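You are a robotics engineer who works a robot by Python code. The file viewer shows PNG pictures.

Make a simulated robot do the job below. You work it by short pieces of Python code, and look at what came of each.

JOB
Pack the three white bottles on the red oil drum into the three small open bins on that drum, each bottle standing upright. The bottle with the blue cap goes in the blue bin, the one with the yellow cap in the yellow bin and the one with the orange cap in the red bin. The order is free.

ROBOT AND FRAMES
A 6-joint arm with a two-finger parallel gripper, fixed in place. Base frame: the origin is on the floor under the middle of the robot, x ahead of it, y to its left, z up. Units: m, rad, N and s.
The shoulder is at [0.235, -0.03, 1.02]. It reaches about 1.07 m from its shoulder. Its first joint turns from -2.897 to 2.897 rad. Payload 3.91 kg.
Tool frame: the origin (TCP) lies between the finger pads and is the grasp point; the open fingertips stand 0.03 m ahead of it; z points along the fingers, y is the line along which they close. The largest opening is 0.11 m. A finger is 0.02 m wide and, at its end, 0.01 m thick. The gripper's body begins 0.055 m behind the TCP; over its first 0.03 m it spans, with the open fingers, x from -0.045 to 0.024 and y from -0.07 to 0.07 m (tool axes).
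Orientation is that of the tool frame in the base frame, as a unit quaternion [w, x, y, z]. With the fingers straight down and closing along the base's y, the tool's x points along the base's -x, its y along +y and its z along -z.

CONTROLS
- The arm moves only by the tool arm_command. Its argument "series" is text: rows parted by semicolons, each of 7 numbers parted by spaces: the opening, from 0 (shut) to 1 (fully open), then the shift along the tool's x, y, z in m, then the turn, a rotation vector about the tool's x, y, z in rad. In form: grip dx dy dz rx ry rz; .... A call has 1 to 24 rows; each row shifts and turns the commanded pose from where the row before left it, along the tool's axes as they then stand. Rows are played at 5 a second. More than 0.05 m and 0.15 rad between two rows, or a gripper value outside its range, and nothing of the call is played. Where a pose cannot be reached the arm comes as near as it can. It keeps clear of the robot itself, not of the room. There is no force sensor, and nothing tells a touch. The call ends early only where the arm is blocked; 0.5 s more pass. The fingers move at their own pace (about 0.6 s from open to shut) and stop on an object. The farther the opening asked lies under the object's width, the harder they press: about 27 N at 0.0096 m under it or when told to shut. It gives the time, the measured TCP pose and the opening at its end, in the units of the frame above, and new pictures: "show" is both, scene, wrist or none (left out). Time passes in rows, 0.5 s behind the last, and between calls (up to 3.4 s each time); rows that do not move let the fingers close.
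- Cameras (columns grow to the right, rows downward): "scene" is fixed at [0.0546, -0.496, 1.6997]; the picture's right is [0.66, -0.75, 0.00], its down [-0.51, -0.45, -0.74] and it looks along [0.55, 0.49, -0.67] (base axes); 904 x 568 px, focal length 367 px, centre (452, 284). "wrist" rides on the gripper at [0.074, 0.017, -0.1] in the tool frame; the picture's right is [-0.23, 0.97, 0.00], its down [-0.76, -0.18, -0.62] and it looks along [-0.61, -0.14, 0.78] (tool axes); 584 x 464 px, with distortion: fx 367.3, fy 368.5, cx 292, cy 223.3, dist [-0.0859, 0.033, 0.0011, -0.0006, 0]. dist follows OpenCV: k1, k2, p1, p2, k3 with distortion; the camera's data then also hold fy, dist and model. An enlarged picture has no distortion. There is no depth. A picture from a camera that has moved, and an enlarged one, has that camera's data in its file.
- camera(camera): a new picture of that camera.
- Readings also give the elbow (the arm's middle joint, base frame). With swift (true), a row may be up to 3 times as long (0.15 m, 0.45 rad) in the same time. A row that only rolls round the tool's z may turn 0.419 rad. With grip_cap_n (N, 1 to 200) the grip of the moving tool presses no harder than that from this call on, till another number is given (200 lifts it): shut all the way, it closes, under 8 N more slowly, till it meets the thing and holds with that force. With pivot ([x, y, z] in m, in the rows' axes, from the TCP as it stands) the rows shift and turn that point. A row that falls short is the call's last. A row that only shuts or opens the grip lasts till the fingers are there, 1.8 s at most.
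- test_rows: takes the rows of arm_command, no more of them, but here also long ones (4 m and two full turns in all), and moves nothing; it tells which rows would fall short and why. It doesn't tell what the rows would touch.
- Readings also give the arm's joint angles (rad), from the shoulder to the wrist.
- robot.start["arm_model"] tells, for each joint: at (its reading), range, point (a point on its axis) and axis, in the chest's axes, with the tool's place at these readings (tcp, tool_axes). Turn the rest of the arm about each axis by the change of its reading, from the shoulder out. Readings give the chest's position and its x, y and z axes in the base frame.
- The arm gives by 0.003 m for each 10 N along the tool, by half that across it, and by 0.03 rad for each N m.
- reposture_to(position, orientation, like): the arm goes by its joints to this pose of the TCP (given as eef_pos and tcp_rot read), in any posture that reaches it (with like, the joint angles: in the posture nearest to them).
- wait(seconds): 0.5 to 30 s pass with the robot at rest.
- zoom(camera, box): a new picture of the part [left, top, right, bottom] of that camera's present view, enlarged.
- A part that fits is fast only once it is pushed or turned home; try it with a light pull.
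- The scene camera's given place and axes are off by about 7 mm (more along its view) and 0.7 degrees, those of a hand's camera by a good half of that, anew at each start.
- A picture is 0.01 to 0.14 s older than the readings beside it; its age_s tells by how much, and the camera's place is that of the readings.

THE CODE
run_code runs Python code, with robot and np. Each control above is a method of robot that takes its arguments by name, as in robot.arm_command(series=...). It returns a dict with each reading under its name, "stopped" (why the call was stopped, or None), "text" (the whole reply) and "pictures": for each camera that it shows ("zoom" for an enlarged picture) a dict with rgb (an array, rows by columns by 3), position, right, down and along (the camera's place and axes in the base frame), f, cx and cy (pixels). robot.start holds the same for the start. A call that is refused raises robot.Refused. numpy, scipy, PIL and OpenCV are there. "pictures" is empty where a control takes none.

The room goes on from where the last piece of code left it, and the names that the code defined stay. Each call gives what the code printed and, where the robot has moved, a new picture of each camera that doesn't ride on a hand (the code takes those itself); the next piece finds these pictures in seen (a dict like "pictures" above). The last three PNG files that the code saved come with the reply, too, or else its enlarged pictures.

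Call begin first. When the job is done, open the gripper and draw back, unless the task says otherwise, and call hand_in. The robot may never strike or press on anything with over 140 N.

Request:
begin()

```text
The code runs in /workdir/runs/start0.
time: 0.0
eef_pos: [0.4707, 0.0261, 1.2155]
tcp_rot: [0.0, 0.0, 1.0, 0.0]
finger_gap: 0.11
joint angles: [-0.234, -0.55, 0.0, 2.189, 0.0, 1.503, 0.234]
elbow: [0.0507, -0.0714, 1.406]
chest position: [0.235, 0.001, 1.0202]
chest axes: [[1.0, -0.0004, -0.0001], [0.0004, 1.0, 0.0], [0.0001, 0.0, 1.0]]
at 0 s; pictures: scene
```

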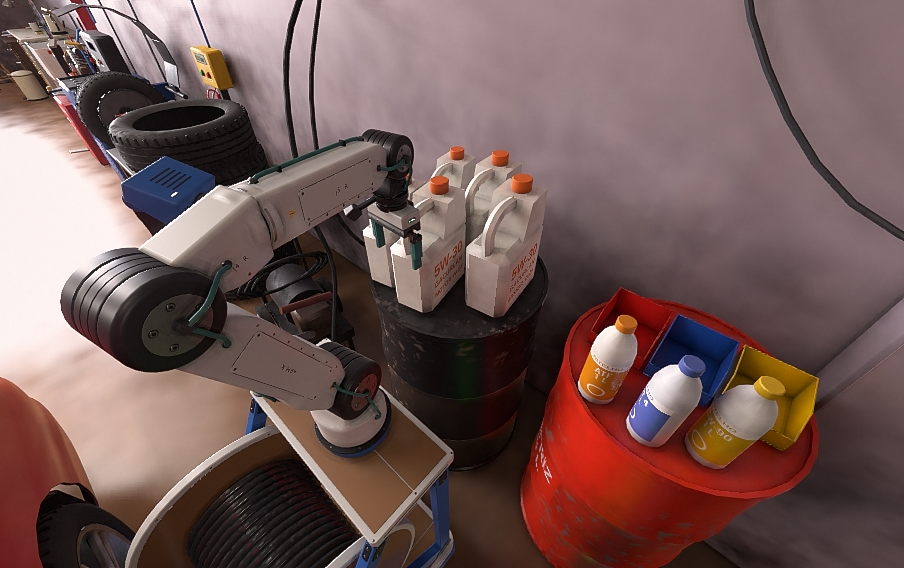

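```python
print(robot.start.keys())
print(robot.start['arm_model'])
print(robot.start['text'])
z=robot.zoom(camera='scene',box=[550,260,850,500])
from PIL import Image
Image.fromarray(z['pictures']['zoom']['rgb']).save('z.png')
print({k:v for k,v in z['pictures']['zoom'].items() if k!='rgb'})
w=robot.camera(camera='wrist')
Image.fromarray(w['pictures']['wrist']['rgb']).save('w.png')
print({k:v for k,v in w['pictures']['wrist'].items() if k!='rgb'})
```

```text
dict_keys(['stopped', 'text', 'time', 'eef_pos', 'tcp_rot', 'finger_gap', 'joint angles', 'elbow', 'chest position', 'chest axes', 'pictures', 'arm_model'])
{'at': [-0.23353, -0.5503, 0.0, 2.18794, 0.0, 1.5036, 0.2337], 'range': [[-2.86234, 2.86234], [-1.46608, 2.05949], [0.0, 0.0], [0.03491, 2.56563], [-2.86234, 2.86234], [-2.00713, 2.00713], [-3.00197, 3.00197]], 'point': [[-0.0001, -0.03, -0.1499], [-0.0001, -0.03, 0.0001], [-0.0657, -0.0456, 0.11], [-0.1846, -0.0739, 0.3882], [-0.0483, -0.0415, 0.4204], [0.2355, 0.0261, 0.4009], [0.2355, 0.0261, 0.3309]], 'axis': [[0.0001, 0.0, -1.0], [-0.2315, 0.9728, 0.0], [0.0, 0.0, 0.0], [-0.2315, 0.9728, 0.0], [0.9707, 0.231, -0.0667], [-0.2315, 0.9728, 0.0], [0.0004, 0.0001, -1.0]], 'slides': [False, False, False, False, False, False, False], 'tcp': [0.2356, 0.0261, 0.1959], 'tool_axes': [[-1.0, 0.0001, -0.0004], [0.0001, 1.0, 0.0001], [0.0004, 0.0001, -1.0]]}
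time: 0.0
eef_pos: [0.4707, 0.0261, 1.2155]
tcp_rot: [0.0, 0.0, 1.0, 0.0]
finger_gap: 0.11
joint angles: [-0.234, -0.55, 0.0, 2.189, 0.0, 1.503, 0.234]
elbow: [0.0507, -0.0714, 1.406]
chest position: [0.235, 0.001, 1.0202]
chest axes: [[1.0, -0.0004, -0.0001], [0.0004, 1.0, 0.0], [0.0001, 0.0, 1.0]]
{'position': array([ 0.0546, -0.496 ,  1.6997]), 'right': array([ 0.6616, -0.7499,  0.    ]), 'down': array([-0.5059, -0.4463, -0.7382]), 'along': array([ 0.5535,  0.4884, -0.6746]), 'f': 869.3, 'cx': -134.9, 'cy': 56.8, 'age_s': 0.109}
{'position': array([0.3979, 0.0434, 1.3146]), 'right': array([ 2.291e-01,  9.734e-01, -1.000e-04]), 'down': array([ 0.7606, -0.179 ,  0.624 ]), 'along': array([ 0.6073, -0.1431, -0.7814]), 'f': 367.3, 'cx': 292.0, 'cy': 223.3, 'fy': 368.5, 'dist': array([-0.0859,  0.033 ,  0.0011, -0.0006,  0.    ]), 'model': 'radial', 'age_s': 0.022}
at 0 s; pictures: z.png, w.png
```

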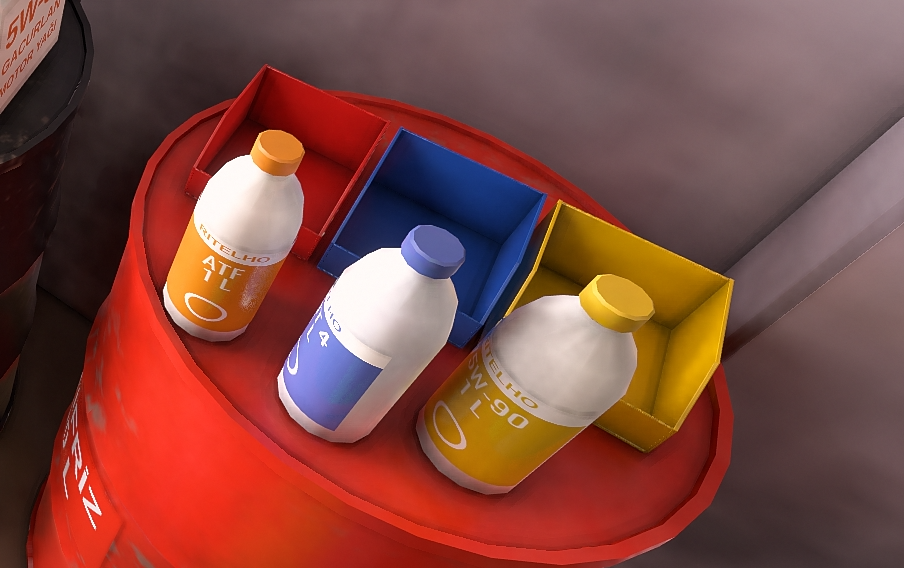

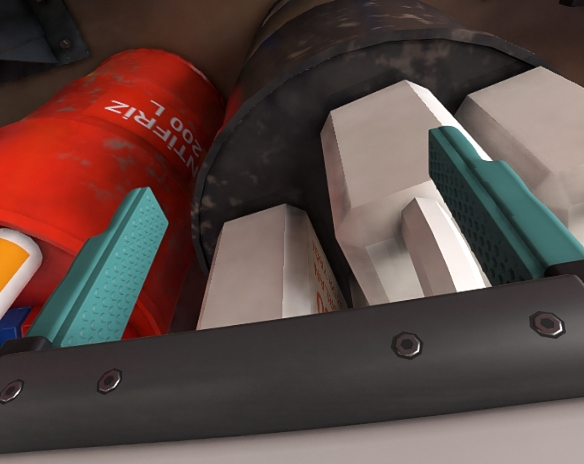

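```python
import cv2
from scipy.spatial.transform import Rotation as Rot
def ray(p,u,v):
    if 'dist' in p:
        K=np.array([[p['f'],0,p['cx']],[0,p['fy'],p['cy']],[0,0,1]])
        x,y=cv2.undistortPointsIter(np.array([[[u,v]]],float),K,np.array(p['dist']),None,None,(3,100,1e-9))[0,0]
    else:
        x=(u-p['cx'])/p['f']; y=(v-p['cy'])/p.get('fy',p['f'])
    d=p['along']+x*p['right']+y*p['down']
    return np.array(p['position']),d/np.linalg.norm(d)
def onz(p,u,v,zz):
    o,d=ray(p,u,v); return o+d*(zz-o[2])/d[2]
def proj(p,X):
    X=np.atleast_2d(X)-p['position']
    c=np.stack([X@p['right'],X@p['down'],X@p['along']],1)
    K=np.array([[p['f'],0,p['cx']],[0,p.get('fy',p['f']),p['cy']],[0,0,1]])
    return cv2.projectPoints(c,np.zeros(3),np.zeros(3),K,np.array(p.get('dist',np.zeros(5)),float))[0][:,0]
def tri(obs):
    A=np.zeros((3,3));b=np.zeros(3)
    for p,u,v in obs:
        o,d=ray(p,u,v);M=np.eye(3)-np.outer(d,d);A+=M;b+=M@o
    X=np.linalg.solve(A,b)
    return X,[np.round(proj(p,X)[0]-[u,v],1) for p,u,v in obs]
np.set_printoptions(precision=4,suppress=True)
Z0=z['pictures']['zoom']
for zz in (0.8,0.88):
  print(zz)
  for n,(u,v) in dict(ob=(208,305),bb=(328,400),yb=(468,450),r1=(130,230),r2=(733,420),r3=(560,566),r4=(330,92),r5=(230,410),rbin=(184,193),rbin2=(305,260),bbin=(318,268),bbin2=(462,348),ybin=(645,453)).items():
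    print(n,onz(Z0,u,v,zz))
for n,(u,v) in dict(oc=(281,145),bc=(437,244),yc=(622,297)).items():
    print(n,[onz(Z0,u,v,zz) for zz in (1.05,1.1,1.15)])
```

```text
0.8
ob [ 0.7355 -0.4298  0.8   ]
bb [ 0.7122 -0.5771  0.8   ]
yb [ 0.7536 -0.7044  0.8   ]
r1 [ 0.771  -0.3088  0.8   ]
r2 [ 0.9723 -0.9049  0.8   ]
r3 [ 0.6934 -0.7987  0.8   ]
r4 [ 1.1872 -0.4075  0.8   ]
r5 [ 0.6322 -0.5031  0.8   ]
rbin [ 0.8708 -0.3328  0.8   ]
rbin2 [ 0.8724 -0.4911  0.8   ]
bbin [ 0.8714 -0.5073  0.8   ]
bbin2 [ 0.8727 -0.6678  0.8   ]
ybin [ 0.8702 -0.8411  0.8   ]
0.88
ob [ 0.6749 -0.4357  0.88  ]
bb [ 0.6537 -0.5699  0.88  ]
yb [ 0.6914 -0.6858  0.88  ]
r1 [ 0.7073 -0.3254  0.88  ]
r2 [ 0.8907 -0.8685  0.88  ]
r3 [ 0.6366 -0.7718  0.88  ]
r4 [ 1.0865 -0.4154  0.88  ]
r5 [ 0.5809 -0.5025  0.88  ]
rbin [ 0.7983 -0.3473  0.88  ]
rbin2 [ 0.7997 -0.4916  0.88  ]
bbin [ 0.7988 -0.5063  0.88  ]
bbin2 [ 0.8    -0.6525  0.88  ]
ybin [ 0.7976 -0.8104  0.88  ]
oc [array([ 0.7643, -0.4229,  1.05  ]), array([ 0.7097, -0.4285,  1.1   ]), array([ 0.6551, -0.4341,  1.15  ])]
bc [array([ 0.7403, -0.5748,  1.05  ]), array([ 0.6876, -0.5687,  1.1   ]), array([ 0.6348, -0.5626,  1.15  ])]
yc [array([ 0.7865, -0.7089,  1.05  ]), array([ 0.7302, -0.6925,  1.1   ]), array([ 0.6739, -0.6761,  1.15  ])]
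at 0 s; pictures: none, as the robot has not moved
```

```python
from scipy.optimize import least_squares
AM=robot.start['arm_model']; CH=np.array(robot.start['chest position'])
def fk(q,pts=False):
    T=np.eye(4);P=[]
    for i in range(7):
        a=np.array(AM['axis'][i]);p=np.array(AM['point'][i])
        P.append(T[:3,:3]@p+T[:3,3]+CH)
        if np.linalg.norm(a)<.5: continue
        R=Rot.from_rotvec(a/np.linalg.norm(a)*(q[i]-AM['at'][i])).as_matrix()
        M=np.eye(4);M[:3,:3]=R;M[:3,3]=p-R@p;T=T@M
    pos=T[:3,:3]@np.array(AM['tcp'])+T[:3,3]+CH
    R=T[:3,:3]@np.array(AM['tool_axes']).T
    return (pos,R,P) if pts else (pos,R)
IDX=[0,1,3,4,5,6]; RG=np.array(AM['range'])
def ik(p,R,q0):
    def f(x):
        q=np.zeros(7);q[IDX]=x;a,b=fk(q)
        return np.r_[a-p,0.3*Rot.from_matrix(R.T@b).as_rotvec()]
    s=least_squares(f,np.clip(np.array(q0)[IDX],RG[IDX,0]+1e-3,RG[IDX,1]-1e-3),bounds=(RG[IDX,0],RG[IDX,1]))
    q=np.zeros(7);q[IDX]=s.x;return q,np.linalg.norm(s.fun)
def q2R(q): return Rot.from_quat([q[1],q[2],q[3],q[0]]).as_matrix()
def R2q(R):
    x=Rot.from_matrix(R).as_quat();return [x[3],x[0],x[1],x[2]]
def ori(yaw,pitch,roll=0):
    # pitch: degrees below horizontal; roll 0 = camera underneath / on robot side
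    y,p=np.radians([yaw,pitch])
    zt=np.array([np.cos(y)*np.cos(p),np.sin(y)*np.cos(p),-np.sin(p)])
    yt=np.array([-np.sin(y),np.cos(y),0]);xt=np.cross(yt,zt)
    return np.stack([xt,yt,zt],1)@Rot.from_rotvec([0,0,np.radians(roll)]).as_matrix()
S=dict(last=robot.start,p=np.array(robot.start['eef_pos']),R=q2R(robot.start['tcp_rot']),g=1.0)
def rows_to(wps,g=None,step=0.04,astep=0.12):
    p,R=S['p'].copy(),S['R'].copy();g=S['g'] if g is None else g;rows=[]
    for (p1,R1) in wps:
        p1=np.array(p1,float);R1=R if R1 is None else R1
        rv=Rot.from_matrix(R.T@R1).as_rotvec()
        n=max(1,int(np.ceil(max(np.linalg.norm(p1-p)/step,np.linalg.norm(rv)/astep))))
        dp=(p1-p)/n
        for i in range(n):
            d=R.T@dp
            p=p+dp;R=R@Rot.from_rotvec(rv/n).as_matrix()
            rows.append((np.r_[g,d,rv/n],p.copy(),R.copy()))
    return rows
def ser(rows): return '; '.join(' '.join('%.6f'%v for v in r[0]) for r in rows)
def rep(r):
    S['last']=r
    e=np.array(r['eef_pos'])-S['p'];er=Rot.from_matrix(q2R(r['tcp_rot'])@S['R'].T).as_rotvec()
    print('t',r['time'],'pos',r['eef_pos'],'err',e,'rot err',er,'gap',r['finger_gap'],'q',r['joint angles'],'stopped',r['stopped'])
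def go(wps,g=None,step=0.04,astep=0.12,**kw):
    rows=rows_to(wps,g,step,astep)
    if g is not None:S['g']=g
    for i in range(0,len(rows),24):
        ch=rows[i:i+24]
        r=robot.arm_command(series=ser(ch),**kw)
        S['p'],S['R']=ch[-1][1],ch[-1][2]
        rep(r)
        if r['stopped']:
            print(r['text']);S['p']=np.array(r['eef_pos']);S['R']=q2R(r['tcp_rot']);raise RuntimeError('stopped')
    return r
def test(wps):
    p,R=S['p'].copy(),S['R'].copy();rows=[]
    rows=rows_to(wps,None,0.049,0.149)
    print(len(rows),robot.test_rows(series=ser(rows[:24]))['text'])
PICS={}
def snap(name,cam='wrist',box=None):
    if box is None: p=robot.camera(camera=cam)['pictures'][cam]
    else: p=robot.zoom(camera=cam,box=box)['pictures']['zoom']
    PICS[name]=p;Image.fromarray(p['rgb']).save(name+'.png');return p
SC=robot.start['pictures']['scene']
print(ori(0,90))
for n,(u,v) in dict(j1=(495,318),j2=(466,300),j3=(425,312),j4=(530,290)).items(): print(n,onz(SC,u,v,0.88))
print([onz(SC,522,180,zz) for zz in (1.15,1.2,1.25)])
q=np.array(AM['at'])
for p,R in [((0.47,0.0,1.3),ori(0,90)),((0.45,-0.25,1.3),ori(-35,90)),((0.6,-0.45,1.3),ori(-30,90))]:
    q,e=ik(np.array(p),R,q);print(q,e)
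test([((0.47,0.0,1.3),ori(0,90)),((0.45,-0.25,1.3),ori(-35,90)),((0.6,-0.45,1.3),ori(-30,90))])
```

```text
[[-1.  0.  0.]
 [ 0.  1.  0.]
 [-0.  0. -1.]]
j1 [ 0.6991 -0.0996  0.88  ]
j2 [0.7002 0.0147 0.88  ]
j3 [0.5776 0.0754 0.88  ]
j4 [ 0.8732 -0.1118  0.88  ]
[array([1.0261, 0.0611, 1.15  ]), array([0.9377, 0.0104, 1.2   ]), array([ 0.8494, -0.0402,  1.25  ])]
[-0.1226 -0.5377  0.      1.9848 -0.      1.6945  0.1227] 2.4009075362843316e-12
[ 0.7989 -0.3727  0.      1.8788 -0.0001  1.6355 -0.188 ] 2.8991955902058254e-09
[ 0.8564  0.2135  0.      1.2832 -0.0001  1.6449 -0.3328] 6.718870305045596e-09
14 would fall short: row 8, 9 (row 8: the arm would meet the robot's body; short by 0.017 m and 0.035 rad; another posture of the arm reaches the last pose)
at 0 s; pictures: scene
```

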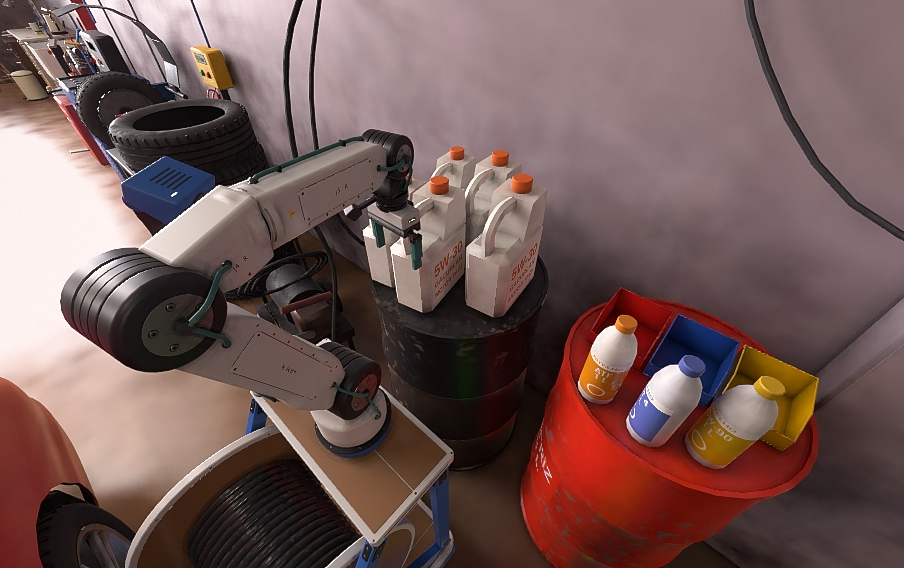

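```python
test([((0.47,0.0,1.3),ori(0,90)),((0.5,-0.25,1.3),ori(-35,90)),((0.6,-0.45,1.3),ori(-30,90))])
test([((0.47,0.0,1.25),ori(0,90)),((0.48,-0.25,1.25),ori(-35,90)),((0.55,-0.4,1.3),ori(-30,90))])
test([((0.47,0.0,1.3),ori(0,90)),((0.52,-0.15,1.32),ori(-20,90)),((0.6,-0.45,1.3),ori(-30,90))])
test([((0.47,0.0,1.35),ori(0,90)),((0.55,-0.15,1.36),ori(-20,80)),((0.6,-0.45,1.3),ori(-30,80))])
```

```text
13 every row is in reach
11 every row is in reach
13 every row is in reach
14 every row is in reach
at 0 s; pictures: scene
```

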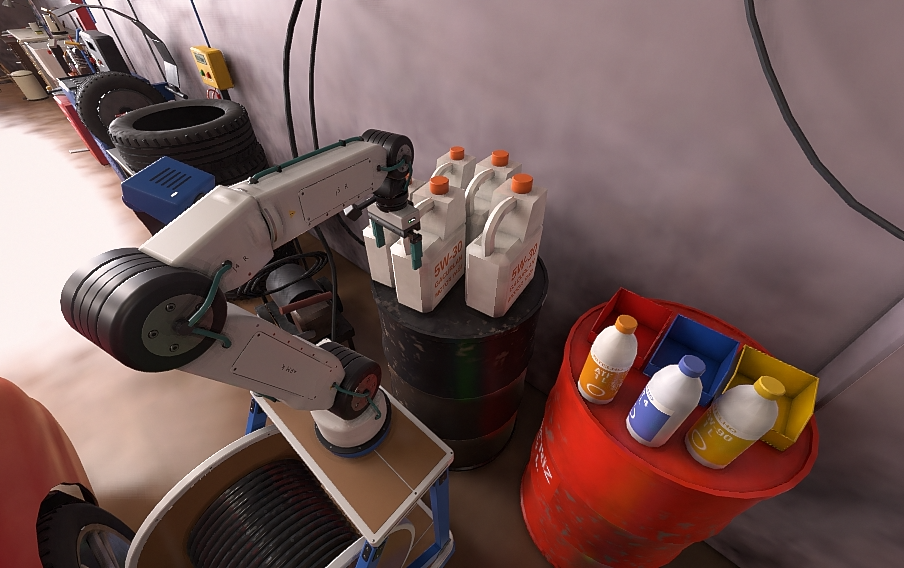

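```python
go([((0.47,0.0,1.3),ori(0,90)),((0.5,-0.25,1.3),ori(-35,90)),((0.62,-0.47,1.3),ori(-25,90))])
snap('w1')
```

```text
t 4.0 pos [0.6194, -0.4699, 1.2995] err [-0.0006  0.0001 -0.0005] rot err [ 0.0011 -0.0043 -0.0012] gap 0.11 q [0.853, 0.283, 0.0, 1.19, 0.003, 1.667, -0.415] stopped None
at 4 s; pictures: scene, w1.png
```

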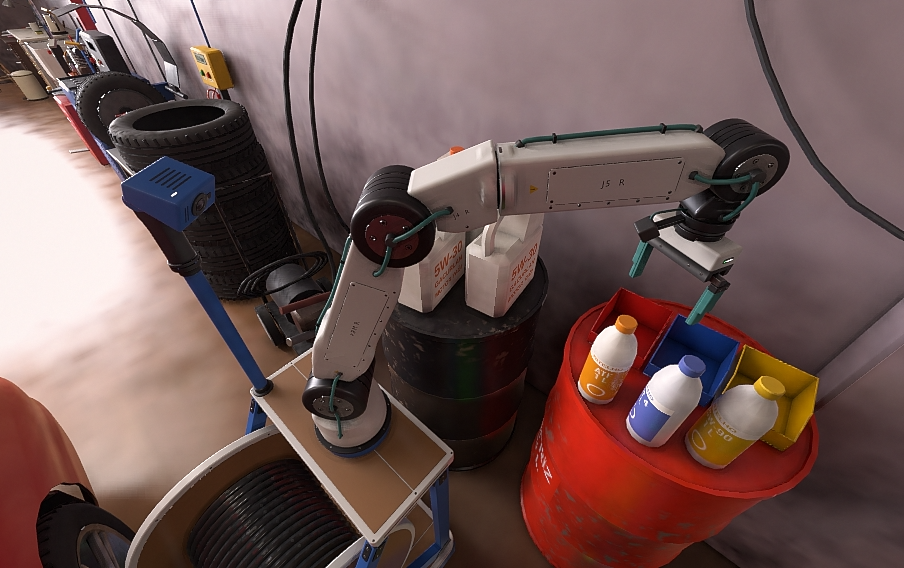

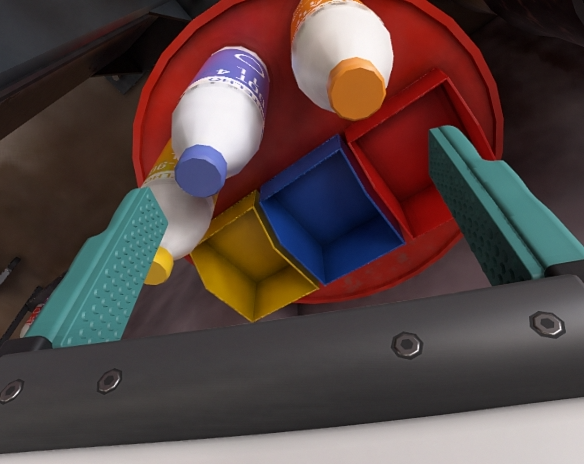

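```python
snap('w1z','wrist',[120,0,520,330])
go([((0.60,-0.60,1.27),ori(5,90))])
snap('w2')
snap('w2z','wrist',[100,0,500,330])
```

```text
t 5.5 pos [0.6012, -0.6011, 1.269] err [ 0.0012 -0.0011 -0.001 ] rot err [-0.0017 -0.0061  0.0048] gap 0.11 q [1.004, 0.55, 0.0, 0.86, 0.005, 1.728, -1.094] stopped None
at 5 s; pictures: scene, w1z.png, w2.png, w2z.png
```

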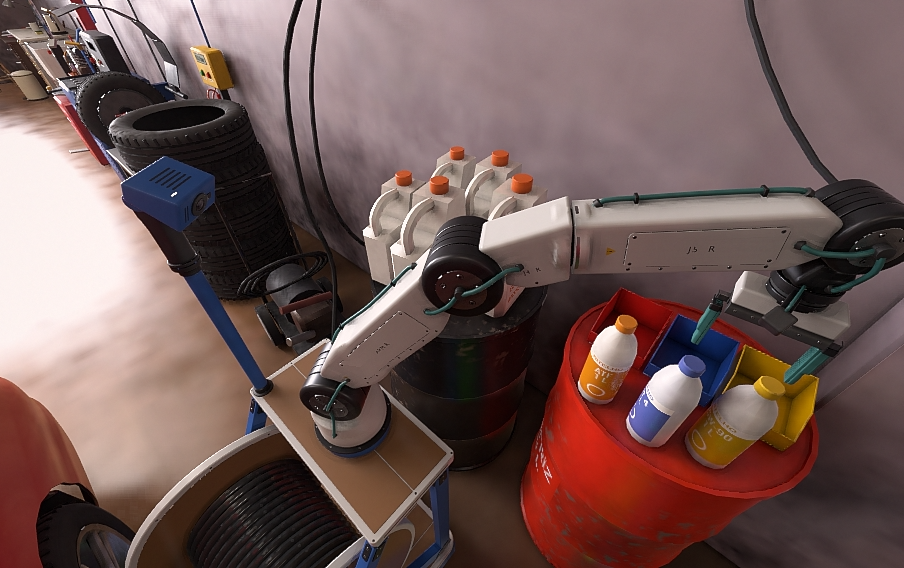

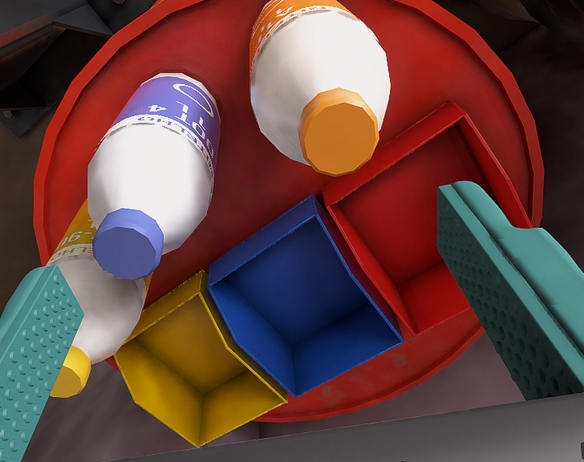

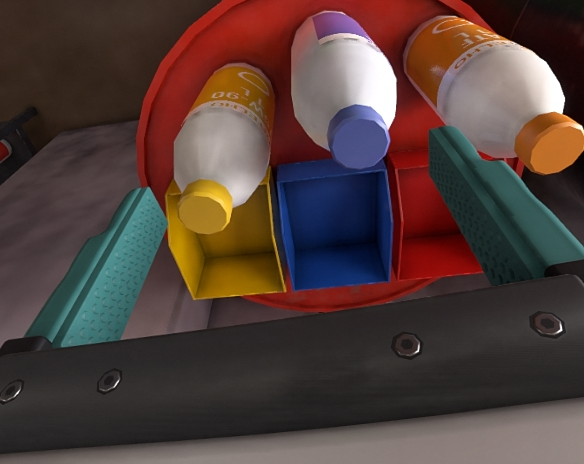

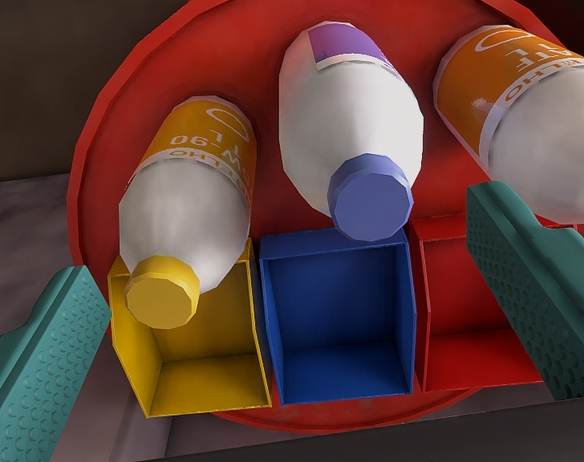

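```python
P=PICS
obs=dict(
oc=[(P['w1z'],339,139),(P['w2'],556,149),(Z0,281,145)],
bc=[(P['w1z'],126,251),(P['w2z'],371,206),(Z0,437,244)],
yc=[(P['w1z'],62,378),(P['w2z'],159,303),(Z0,622,297)],
bBL=[(P['w1z'],403,341),(P['w2z'],414,392),(Z0,401,128)],
bBR=[(P['w1z'],296,396),(P['w2z'],281,404),(Z0,546,194)],
yBL=[(P['w1z'],288,400),(P['w2z'],271,406),(Z0,559,200)],
yBR=[(P['w1z'],199,448),(P['w2z'],147,417),(Z0,733,280)],
rBR=[(P['w1z'],414,335),(P['w2z'],422,391),(Z0,389,122)],
bFRb=[(P['w1z'],208,266),(P['w2z'],261,237),(Z0,462,348)],
bFRt=[(P['w1z'],208,288),(P['w2z'],260,259),(Z0,478,322)],
rFLb=[(P['w1z'],450,101),(Z0,184,193)],
rFLt=[(P['w1z'],467,115),(Z0,193,166)],
bFLb=[(P['w1z'],314,196),(Z0,318,268)],
bFloorBR=[(P['w1z'],294,343),(P['w2z'],282,351)],
yFloorBR=[(P['w1z'],204,395),(P['w2z'],161,362),(Z0,671,329)],
)
for k,o in obs.items():
    print(k,*tri(o), '| wrist only', tri(o[:2])[0])
```

```text
oc [ 0.6533 -0.4362  1.1566] [array([ 4.5, -4.1]), array([-2.7, -4.7]), array([ 4.1, -2.9])] | wrist only [ 0.6516 -0.4387  1.164 ]
bc [ 0.6323 -0.5644  1.1578] [array([ 4. , -3.3]), array([-1. , -7.2]), array([ 6.1, -2.7])] | wrist only [ 0.6315 -0.5646  1.164 ]
yc [ 0.6752 -0.678   1.1555] [array([ 1.9, -3.5]), array([ 0.6, -6.2]), array([ 8.1, -4. ])] | wrist only [ 0.6749 -0.6772  1.1605]
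bBL [ 0.9312 -0.5065  1.0095] [array([ 0.4, -3.7]), array([-2.2, -4.3]), array([ 4.5, -6.2])] | wrist only [ 0.9246 -0.5068  1.0213]
bBR [ 0.9376 -0.648   1.0041] [array([ 0.5, -2.6]), array([-0.3, -3.9]), array([ 5.9, -4.8])] | wrist only [ 0.9345 -0.6471  1.0117]
yBL [ 0.9371 -0.6592  1.0051] [array([ 0.5, -2.3]), array([-0.4, -4.6]), array([ 5.9, -5.3])] | wrist only [ 0.9335 -0.6578  1.0134]
yBR [ 0.9356 -0.8001  1.0075] [array([ 0.1, -3.7]), array([-0.8, -3.3]), array([ 6.7, -6.4])] | wrist only [ 0.932  -0.7964  1.0163]
rBR [ 0.9402 -0.495   1.0013] [array([ 1.2, -2.8]), array([-1.2, -4.3]), array([ 5. , -4.6])] | wrist only [ 0.9338 -0.4961  1.0121]
bFRb [ 0.7778 -0.6494  0.9136] [array([ 3. , -3.3]), array([-2.6, -4.2]), array([ 6.1, -3.8])] | wrist only [ 0.7693 -0.6444  0.9368]
bFRt [ 0.7787 -0.6472  0.9565] [array([ 2.7, -4.5]), array([-0.8, -3.8]), array([ 8.9, -3. ])] | wrist only [ 0.773 -0.645  0.973]
rFLb [ 0.7955 -0.3494  0.883 ] [array([ 1.4, -1. ]), array([1.2, 0.7])] | wrist only [ 0.7955 -0.3494  0.883 ]
rFLt [ 0.7944 -0.3485  0.932 ] [array([ 2. , -1.4]), array([1.6, 0.9])] | wrist only [ 0.7944 -0.3485  0.932 ]
bFLb [ 0.7913 -0.5094  0.8908] [array([ 1.7, -2.9]), array([3.8, 0.4])] | wrist only [ 0.7913 -0.5094  0.8908]
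bFloorBR [ 0.9422 -0.6463  0.9165] [array([0.4, 2. ]), array([ 0.4, -2.2])] | wrist only [ 0.9422 -0.6463  0.9165]
yFloorBR [ 0.9381 -0.8011  0.9158] [array([ 0.7, -2.5]), array([ 0.3, -3.5]), array([ 7.9, -4.2])] | wrist only [ 0.9349 -0.7986  0.925 ]
at 5 s; pictures: none, as the robot has not moved
```

```python
wp=[((0.52,-0.52,1.27),ori(-15,75)),((0.49,-0.52,1.12),ori(-15,55))]
q=np.array(S['last']['joint angles'])
for p,R in wp:
    q,e=ik(np.array(p),R,q);print(q,e)
test(wp)
```

```text
[ 1.1153  0.1386  0.      1.4646  0.2003  1.3681 -0.8771] 1.7466048102890281e-15
[ 1.2728  0.0888  0.      1.9502  0.686   0.8743 -1.4013] 1.4001650877721966e-09
7 every row is in reach
at 5 s; pictures: scene
```

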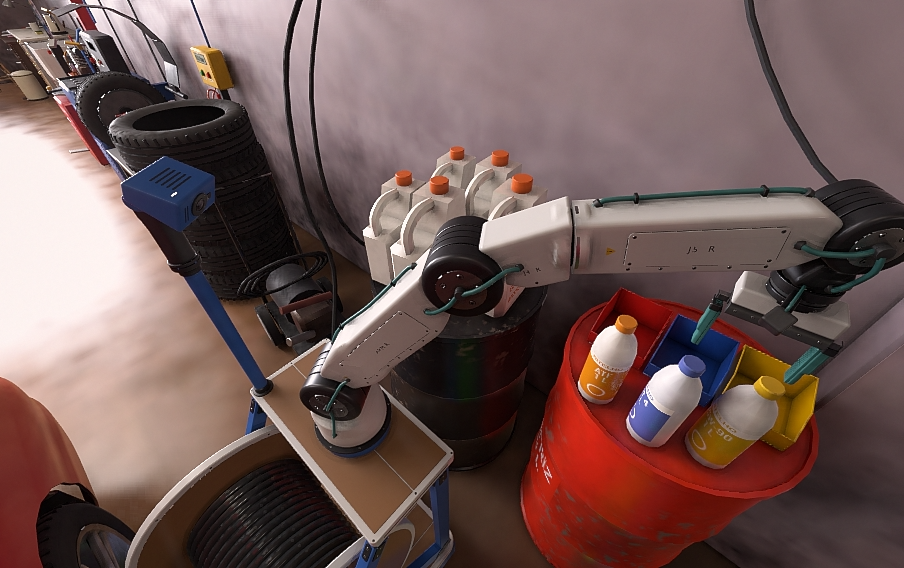

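```python
go(wp)
snap('w3')
snap('w3z','wrist',[100,0,540,350])
```

```text
t 7.5 pos [0.4912, -0.5215, 1.1175] err [ 0.0012 -0.0015 -0.0025] rot err [-0.0014  0.0026  0.0005] gap 0.11 q [1.269, 0.091, 0.0, 1.95, 0.684, 0.869, -1.4] stopped None
at 7 s; pictures: scene, w3.png, w3z.png
```

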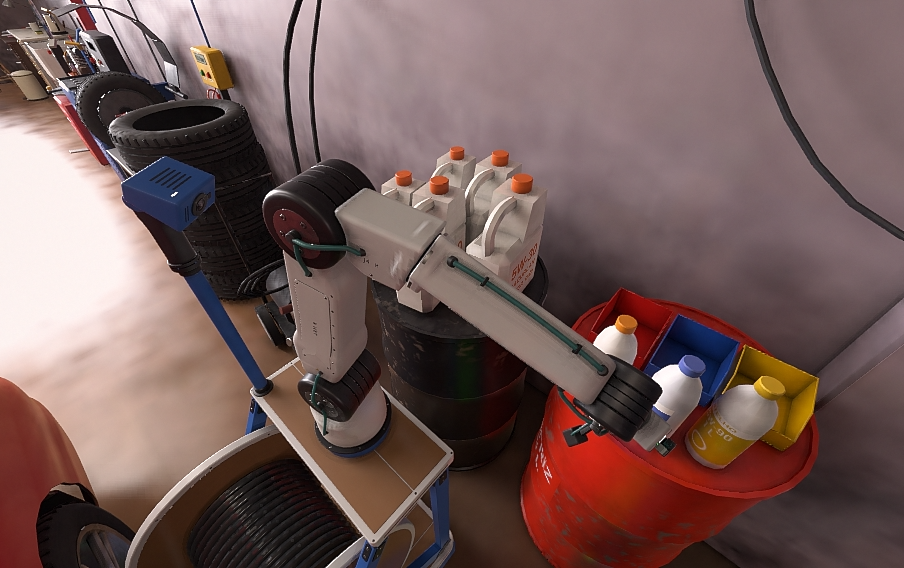

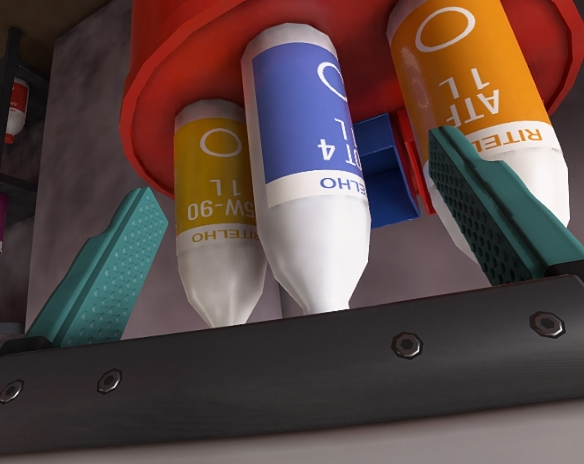

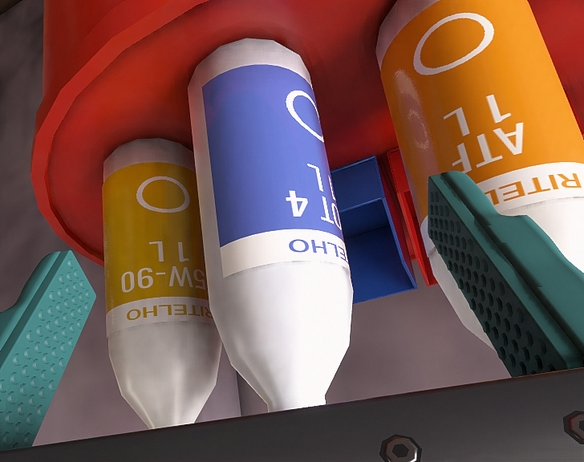

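```python
obs['bBL'].append((P['w3z'],416,288)); obs['rBR'].append((P['w3z'],428,285)); obs['bFLb'].append((P['w3z'],377,155))
obs['bFLt']=[(P['w3z'],384,197),(P['w1z'],316,215),(P['w2z'],408,241)]
obs['lab1']=[(P['w3z'],223,277),(P['w2z'],317,68)]
obs['lab2']=[(P['w3z'],203,85),(P['w2z'],308,31)]
use=[k for k in obs if k not in('bFRb','bFRt','bFLt')]
def corr(p,c):
    B=np.stack([p['right'],p['down'],p['along']],1)
    B2=B@Rot.from_rotvec(c[3:]).as_matrix()
    q=dict(p);q['position']=p['position']+B@c[:3];q['right'],q['down'],q['along']=B2.T;return q
def isscene(p): return abs(p['position'][2]-1.6997)<1e-3
X0=np.array([tri(obs[k])[0] for k in use])
def res(x):
    cw,cs=x[:6],x[6:12];X=x[12:].reshape(-1,3);r=[]
    for k,Xi in zip(use,X):
        for p,u,v in obs[k]:
            r+=list((proj(corr(p,cs if isscene(p) else cw),Xi)[0]-[u,v])/1.5)
    return np.r_[r,cw[:3]/0.003,cw[3:]/0.006,cs[:3]/0.006,cs[3:]/0.01]
s=least_squares(res,np.r_[np.zeros(12),X0.ravel()],loss='soft_l1')
CW,CS=s.x[:6],s.x[6:12];print(CW,CS,np.sqrt(np.mean(s.fun**2)))
def C(p): return corr(p,CS if isscene(p) else CW)
PT={}
for k,o in obs.items():
    PT[k],e=tri([(C(p),u,v) for p,u,v in o]);print(k,PT[k],e)
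def prof(p,ax,u,v):
    o,d=ray(C(p),u,v);t=((ax[:2]-o[:2])@d[:2])/(d[:2]@d[:2]);X=o+t*d
    return np.linalg.norm(X[:2]-ax[:2]),X[2]
for uv in [(189,78),(197,180),(210,300),(232,368),(268,403),(326,395),(350,340),(353,290),(335,180),(312,75)]:
    print(uv,np.round(prof(P['w3z'],PT['bc'],*uv),4))
for uv in [(104,160),(106,280),(108,360),(121,396),(146,424),(194,421),(216,385),(221,345)]:
    print('y',uv,np.round(prof(P['w3z'],PT['yc'],*uv),4))
```

```text
[ 0.0032 -0.0021 -0.0007  0.0045  0.0002 -0.0033] [ 0.0014  0.0012 -0.0015  0.0072 -0.0002 -0.004 ] 0.4454191169028849
oc [ 0.6505 -0.4342  1.1615] [array([-0.1, -0.2]), array([0.3, 0.4]), array([-0. ,  0.3])]
bc [ 0.6309 -0.561   1.1611] [array([-0.1,  0.5]), array([ 0.3, -0.2]), array([-0.1,  0.2])]
yc [ 0.6753 -0.6747  1.1565] [array([-0.1, -0. ]), array([ 0.5, -0. ]), array([0.5, 0.2])]
bBL [ 0.9294 -0.5032  1.0112] [array([-0.6, -0.5]), array([-2.1, -0.1]), array([-0.5, -0.5]), array([1.7, 0.2])]
bBR [ 0.9365 -0.6437  1.0056] [array([-0.1,  0.4]), array([0.2, 0.2]), array([-0.4,  0.5])]
yBL [ 0.9364 -0.655   1.0062] [array([0. , 0.7]), array([-0.1, -0.5]), array([-0.5,  0. ])]
yBR [ 0.9378 -0.7971  1.0064] [array([-0. , -0.8]), array([-0.6,  0.5]), array([-0. , -0.5])]
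rBR [ 0.9321 -0.4913  1.0091] [array([-0.6,  0.5]), array([0.7, 0.2]), array([0.1, 0.2]), array([ 0.2, -0.4])]
bFRb [ 0.7721 -0.6434  0.9235] [array([ 0.5, -0.7]), array([-1. , -0.6]), array([ 0.5, -1. ])]
bFRt [ 0.7738 -0.6416  0.9645] [array([ 0.3, -1.8]), array([0.7, 0.1]), array([3., 0.])]
rFLb [ 0.7797 -0.3501  0.9116] [array([-0.1,  0.1]), array([-0., -0.])]
rFLt [ 0.7779 -0.3495  0.9596] [array([ 0.5, -0.4]), array([0.4, 0.2])]
bFLb [ 0.7774 -0.5027  0.9174] [array([-0.4, -0.6]), array([-0.4, -2.2]), array([-1.9, -0.7])]
bFloorBR [ 0.9449 -0.6432  0.9078] [array([0.3, 1.6]), array([ 0.4, -1.7])]
yFloorBR [ 0.9354 -0.7952  0.9195] [array([-0.3,  0.2]), array([ 0.9, -0. ]), array([0.9, 0.6])]
bFLt [ 0.7735 -0.503   0.9643] [array([0.6, 0.4]), array([ 0. , -1.5]), array([-1.2,  0.8])]
lab1 [ 0.5899 -0.5775  1.0702] [array([ 0.9, -0. ]), array([-0.7, -0.5])]
lab2 [ 0.5917 -0.5772  0.9423] [array([0.8, 0. ]), array([-0.6, -0.4])]
(189, 78) [0.0417 0.9113]
(197, 180) [0.0434 0.9925]
(210, 300) [0.0429 1.0734]
(232, 368) [0.0345 1.1145]
(268, 403) [0.0169 1.1361]
(326, 395) [0.0156 1.1361]
(350, 340) [0.0339 1.1083]
(353, 290) [0.0409 1.0803]
(335, 180) [0.0434 1.0088]
(312, 75) [0.0424 0.9275]
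y (104, 160) [0.0434 0.9129]
y (106, 280) [0.0449 1.0219]
y (108, 360) [0.0453 1.0849]
y (121, 396) [0.0371 1.1119]
y (146, 424) [0.0205 1.1334]
y (194, 421) [0.0141 1.1353]
y (216, 385) [0.0328 1.1111]
y (221, 345) [0.0397 1.0811]
at 7 s; pictures: none, as the robot has not moved
```

```python
PITCH=15;ZG=1.055
BOT=dict(o=PT['oc'][:2].copy(),b=PT['bc'][:2].copy(),y=PT['yc'][:2].copy())
BIN=dict(o=np.array([0.855,-0.421]),b=np.array([0.855,-0.573]),y=np.array([0.855,-0.726]))
YP=dict(o=-45,b=-35,y=-30);YD=dict(o=-12,b=-20,y=-20)
def pose(xy,yaw,back=0,up=0):
    f=np.array([np.cos(np.radians(yaw)),np.sin(np.radians(yaw))])
    return (np.r_[np.array(xy)-f*(back+0.003),ZG+up],ori(yaw,PITCH))
def sim(wps,q,p,R):
    sv=S['p'],S['R'];S['p'],S['R']=p,R
    for w in wps:
        rows=rows_to([w]);mx=0;me=0
        for r in rows:
            q2,e=ik(r[1],r[2],q);mx=max(mx,np.abs(q2-q).max());me=max(me,e);q=q2
        S['p'],S['R']=rows[-1][1],rows[-1][2]
        print(np.round(w[0],3),np.round(q,2),'maxstep %.2f err %.4f'%(mx,me))
    S['p'],S['R']=sv;return q
pB,RB=pose(BOT['o'],-45,0.05,0.19)
qB,e=ik(pB,RB,[0.77,0,0,2,0,-0.6,0]);print(qB,e)
wps=[]
for k in 'oby':
    wps+=[pose(BOT[k],YP[k],0.06,0.14),pose(BOT[k],YP[k],0.06,0),pose(BOT[k],YP[k]),pose(BOT[k],YP[k],0,0.12),pose(BIN[k],YD[k],0,0.12),pose(BIN[k],YD[k]),pose(BIN[k],YD[k],0.1),pose(BIN[k],YD[k],0.12,0.18)]
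sim(wps,qB,pB,RB)
wpA=[((0.49,-0.50,1.27),ori(-25,60)),((0.58,-0.38,1.27),ori(-45.4,60))]
sim(wpA,np.array(S['last']['joint angles']),S['p'],S['R']);test(wpA)
```

```text
[ 0.7632 -0.2742  0.      2.2893  0.1186 -0.1837 -0.111 ] 2.9138918846084632e-15
[ 0.606 -0.39   1.195] [ 0.76 -0.24  0.    2.39  0.07 -0.32 -0.06] maxstep 0.07 err 0.0000
[ 0.606 -0.39   1.055] [ 0.76  0.03  0.    2.55  0.03 -0.74 -0.02] maxstep 0.11 err 0.0000
[ 0.648 -0.432  1.055] [ 0.77  0.14  0.    2.4   0.03 -0.71 -0.02] maxstep 0.07 err 0.0000
[ 0.648 -0.432  1.175] [ 0.77 -0.07  0.    2.28  0.05 -0.38 -0.04] maxstep 0.11 err 0.0000
[ 0.852 -0.42   1.175] [ 0.69  0.29  0.    1.84 -1.09 -0.53  0.89] maxstep 0.21 err 0.0000
[ 0.852 -0.42   1.055] [ 0.69  0.45  0.    1.93 -0.79 -0.68  0.53] maxstep 0.14 err 0.0000
[ 0.754 -0.4    1.055] [ 0.79  0.29  0.    2.18 -0.84 -0.79  0.5 ] maxstep 0.09 err 0.0000
[ 0.735 -0.395  1.235] [ 0.82  0.01  0.    2.04 -1.33 -0.6   1.1 ] maxstep 0.14 err 0.0000
[ 0.579 -0.525  1.195] [ 1.13  0.    0.    2.15 -1.09 -0.57  0.87] maxstep 0.05 err 0.0000
[ 0.579 -0.525  1.055] [ 1.13  0.22  0.    2.29 -0.74 -0.79  0.42] maxstep 0.14 err 0.0000
[ 0.628 -0.559  1.055] [ 1.06  0.32  0.    2.14 -0.69 -0.73  0.43] maxstep 0.07 err 0.0000
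[ 0.628 -0.559  1.175] [ 1.06  0.14  0.    2.04 -0.98 -0.54  0.78] maxstep 0.11 err 0.0000
[ 0.852 -0.572  1.175] [ 0.83  0.49  0.    1.54 -1.26 -0.49  1.08] maxstep 0.10 err 0.0000
[ 0.852 -0.572  1.055] [ 0.83  0.62  0.    1.64 -0.93 -0.6   0.7 ] maxstep 0.15 err 0.0000
[ 0.758 -0.538  1.055] [ 0.92  0.46  0.    1.92 -0.91 -0.72  0.6 ] maxstep 0.10 err 0.0000
[ 0.739 -0.531  1.235] [ 0.94  0.21  0.    1.79 -1.38 -0.58  1.17] maxstep 0.14 err 0.0000
[ 0.621 -0.643  1.195] [ 1.18  0.29  0.    1.79 -1.33 -0.65  1.07] maxstep 0.05 err 0.0000
[ 0.621 -0.643  1.055] [ 1.18  0.46  0.    1.91 -1.01 -0.77  0.66] maxstep 0.12 err 0.0000
[ 0.673 -0.673  1.055] [ 1.12  0.55  0.    1.76 -1.   -0.69  0.7 ] maxstep 0.08 err 0.0000
[ 0.673 -0.673  1.175] [ 1.12  0.41  0.    1.66 -1.29 -0.6   1.06] maxstep 0.13 err 0.0000
[ 0.852 -0.725  1.175] [ 0.97  0.79  0.    1.03 -1.67 -0.6   1.51] maxstep 0.16 err 0.0000
[ 0.852 -0.725  1.055] [ 0.97  0.88  0.    1.15 -1.37 -0.61  1.14] maxstep 0.13 err 0.0000
[ 0.758 -0.691  1.055] [ 1.05  0.7   0.    1.49 -1.24 -0.72  0.93] maxstep 0.13 err 0.0000
[ 0.739 -0.684  1.235] [ 1.07  0.51  0.    1.36 -1.62 -0.7   1.41] maxstep 0.11 err 0.0000
[ 0.49 -0.5   1.27] [ 1.21 -0.04  0.    1.71  0.4   1.11 -0.89] maxstep 0.14 err 0.0000
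[ 0.58 -0.38  1.27] [ 0.79 -0.19  0.    1.87  0.    0.94 -0.  ] maxstep 0.25 err 0.0000
8 every row is in reach
at 7 s; pictures: scene
```

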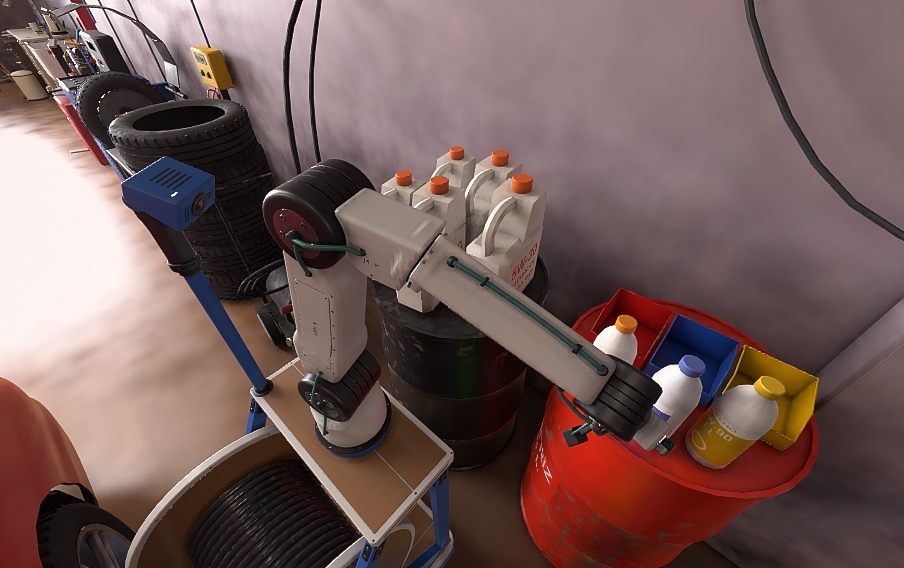

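```python
go(wpA)
pB=np.array([0.615,-0.40,1.26]);RB=ori(-44.5,3)
qB,e=ik(pB,RB,[0.77,0,0,2,0,-0.6,0]);print(qB,e)
r=robot.reposture_to(position=list(pB),orientation=R2q(RB),like=list(qB))
S['p'],S['R']=pB,RB;rep(r)
snap('w4')
```

```text
t 9.5 pos [0.5799, -0.3775, 1.2669] err [-0.0001  0.0025 -0.0031] rot err [-0.0043 -0.0014 -0.0038] gap 0.11 q [0.785, -0.201, 0.0, 1.876, -0.01, 0.937, 0.014] stopped None
[ 0.7712 -0.254   0.      2.341   0.0125 -0.4638 -0.011 ] 3.134977999948983e-13
t 11.8 pos [0.6149, -0.4007, 1.2591] err [-0.0001 -0.0007 -0.0009] rot err [-0.0013 -0.0029 -0.0012] gap 0.11 q [0.768, -0.257, 0.0, 2.344, 0.021, -0.468, -0.017] stopped None
at 12 s; pictures: scene, w4.png
```

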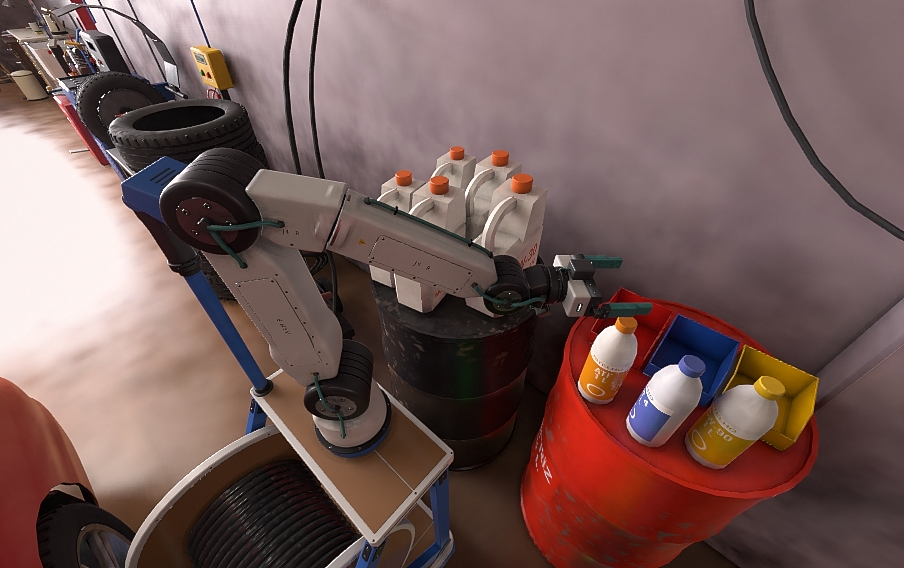

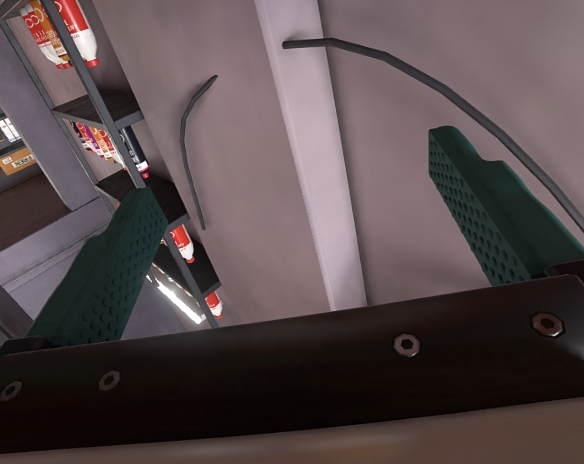

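```python
def overlay(name,xy,z0=0.915):
    p=C(PICS[name]);im=PICS[name]['rgb'].copy()
    a=np.linspace(0,2*np.pi,60)
    for r,zz in [(0.0425,0.003),(0.0425,0.10),(0.0425,0.155),(0.034,0.196),(0.021,0.245)]:
        X=np.stack([xy[0]+r*np.cos(a),xy[1]+r*np.sin(a),np.full(60,z0+zz)],1)
        d=(X-p['position'])
        ok=(d@p['along'])/np.linalg.norm(d,axis=1)>0.6
        for u,v in proj(p,X)[ok]: cv2.circle(im,(int(round(u)),int(round(v))),1,(0,255,0),-1)
    Image.fromarray(im).save(name+'.png')
wp=[pose(BOT['o'],-45,0.045,0.12),pose(BOT['o'],-45,0.045,0.0)]
test(wp)
go(wp[:1],step=0.03)
snap('w5');overlay('w5',BOT['o'])
go(wp[1:],step=0.025)
snap('w6');overlay('w6',BOT['o'])
snap('s6','scene',[480,250,780,490])
```

```text
5 every row is in reach
t 12.9 pos [0.619, -0.3994, 1.1748] err [ 0.0025  0.0009 -0.0002] rot err [ 0.0015 -0.0016  0.0008] gap 0.11 q [0.759, -0.18, 0.0, 2.388, 0.063, -0.377, -0.049] stopped None
t 14.2 pos [0.6166, -0.4018, 1.0549] err [ 0.0001 -0.0015 -0.0001] rot err [ 0.003  -0.0022  0.0019] gap 0.11 q [0.764, 0.058, 0.0, 2.51, 0.03, -0.737, -0.014] stopped None
at 14 s; pictures: scene, w5.png, w6.png, s6.png
```

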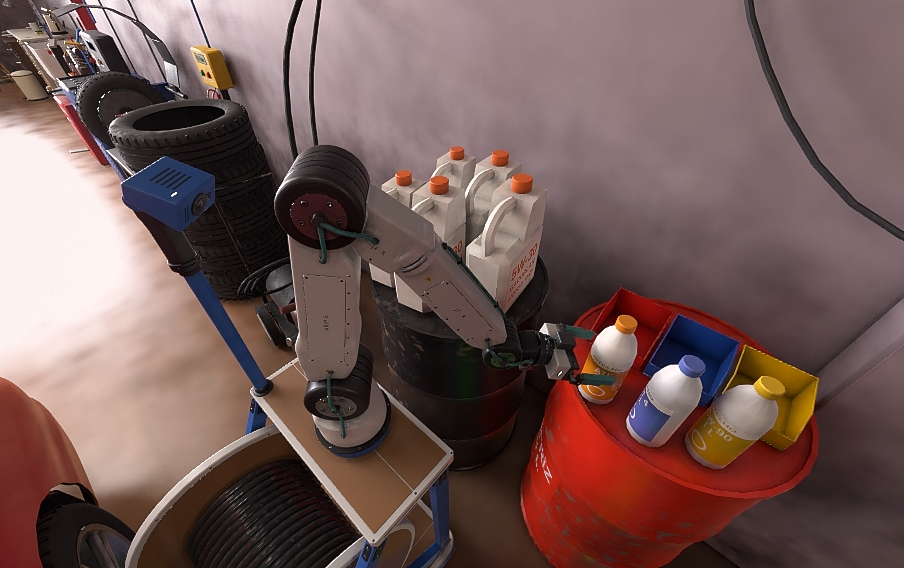

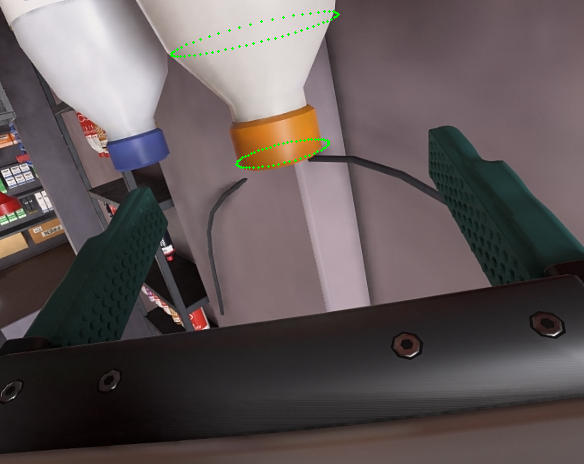

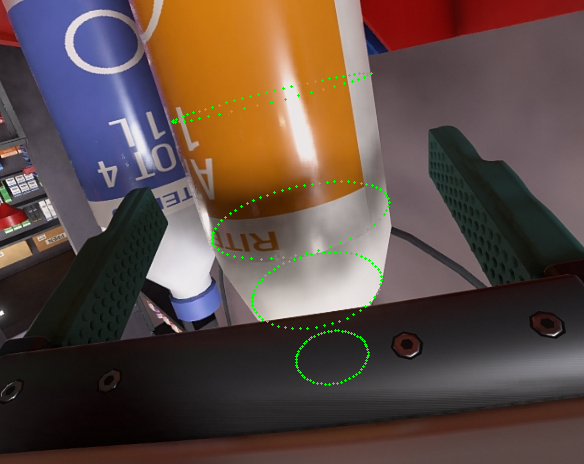

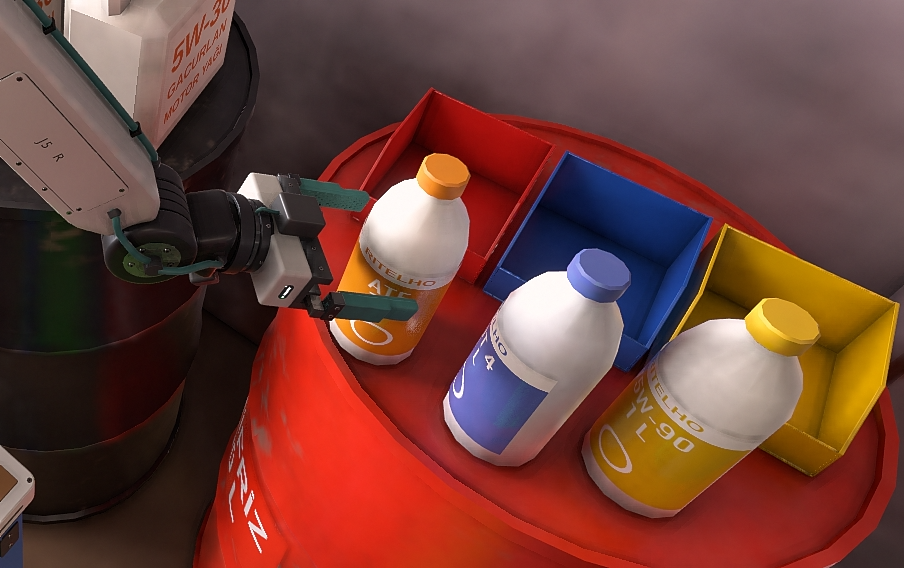

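```python
def grip(g,n=1,**kw):
    r=robot.arm_command(series='; '.join(['%.4f 0 0 0 0 0 0'%g]*n),**kw);S['g']=g;rep(r);return r
go([pose(BOT['o'],-45,0.001,0)],step=0.012)
snap('w7');overlay('w7',BOT['o'])
grip(0.85);grip(0.6,3)
snap('w8')
snap('s8','scene',[480,250,780,490])
```

```text
t 15.4 pos [0.6485, -0.4314, 1.0553] err [ 0.0008 -0.      0.0003] rot err [ 0.003  -0.0022  0.0019] gap 0.11 q [0.763, 0.141, 0.0, 2.402, 0.031, -0.71, -0.016] stopped None
t 16.2 pos [0.6486, -0.4314, 1.0551] err [ 0.0009 -0.      0.0001] rot err [ 0.0005 -0.0042  0.0007] gap 0.094 q [0.763, 0.141, 0.0, 2.402, 0.031, -0.71, -0.016] stopped None
t 17.4 pos [0.6477, -0.4304, 1.0557] err [0.     0.001  0.0007] rot err [ 0.0042 -0.0057 -0.0012] gap 0.0831 q [0.764, 0.141, 0.0, 2.403, 0.028, -0.712, -0.009] stopped None
at 17 s; pictures: scene, w7.png, w8.png, s8.png
```

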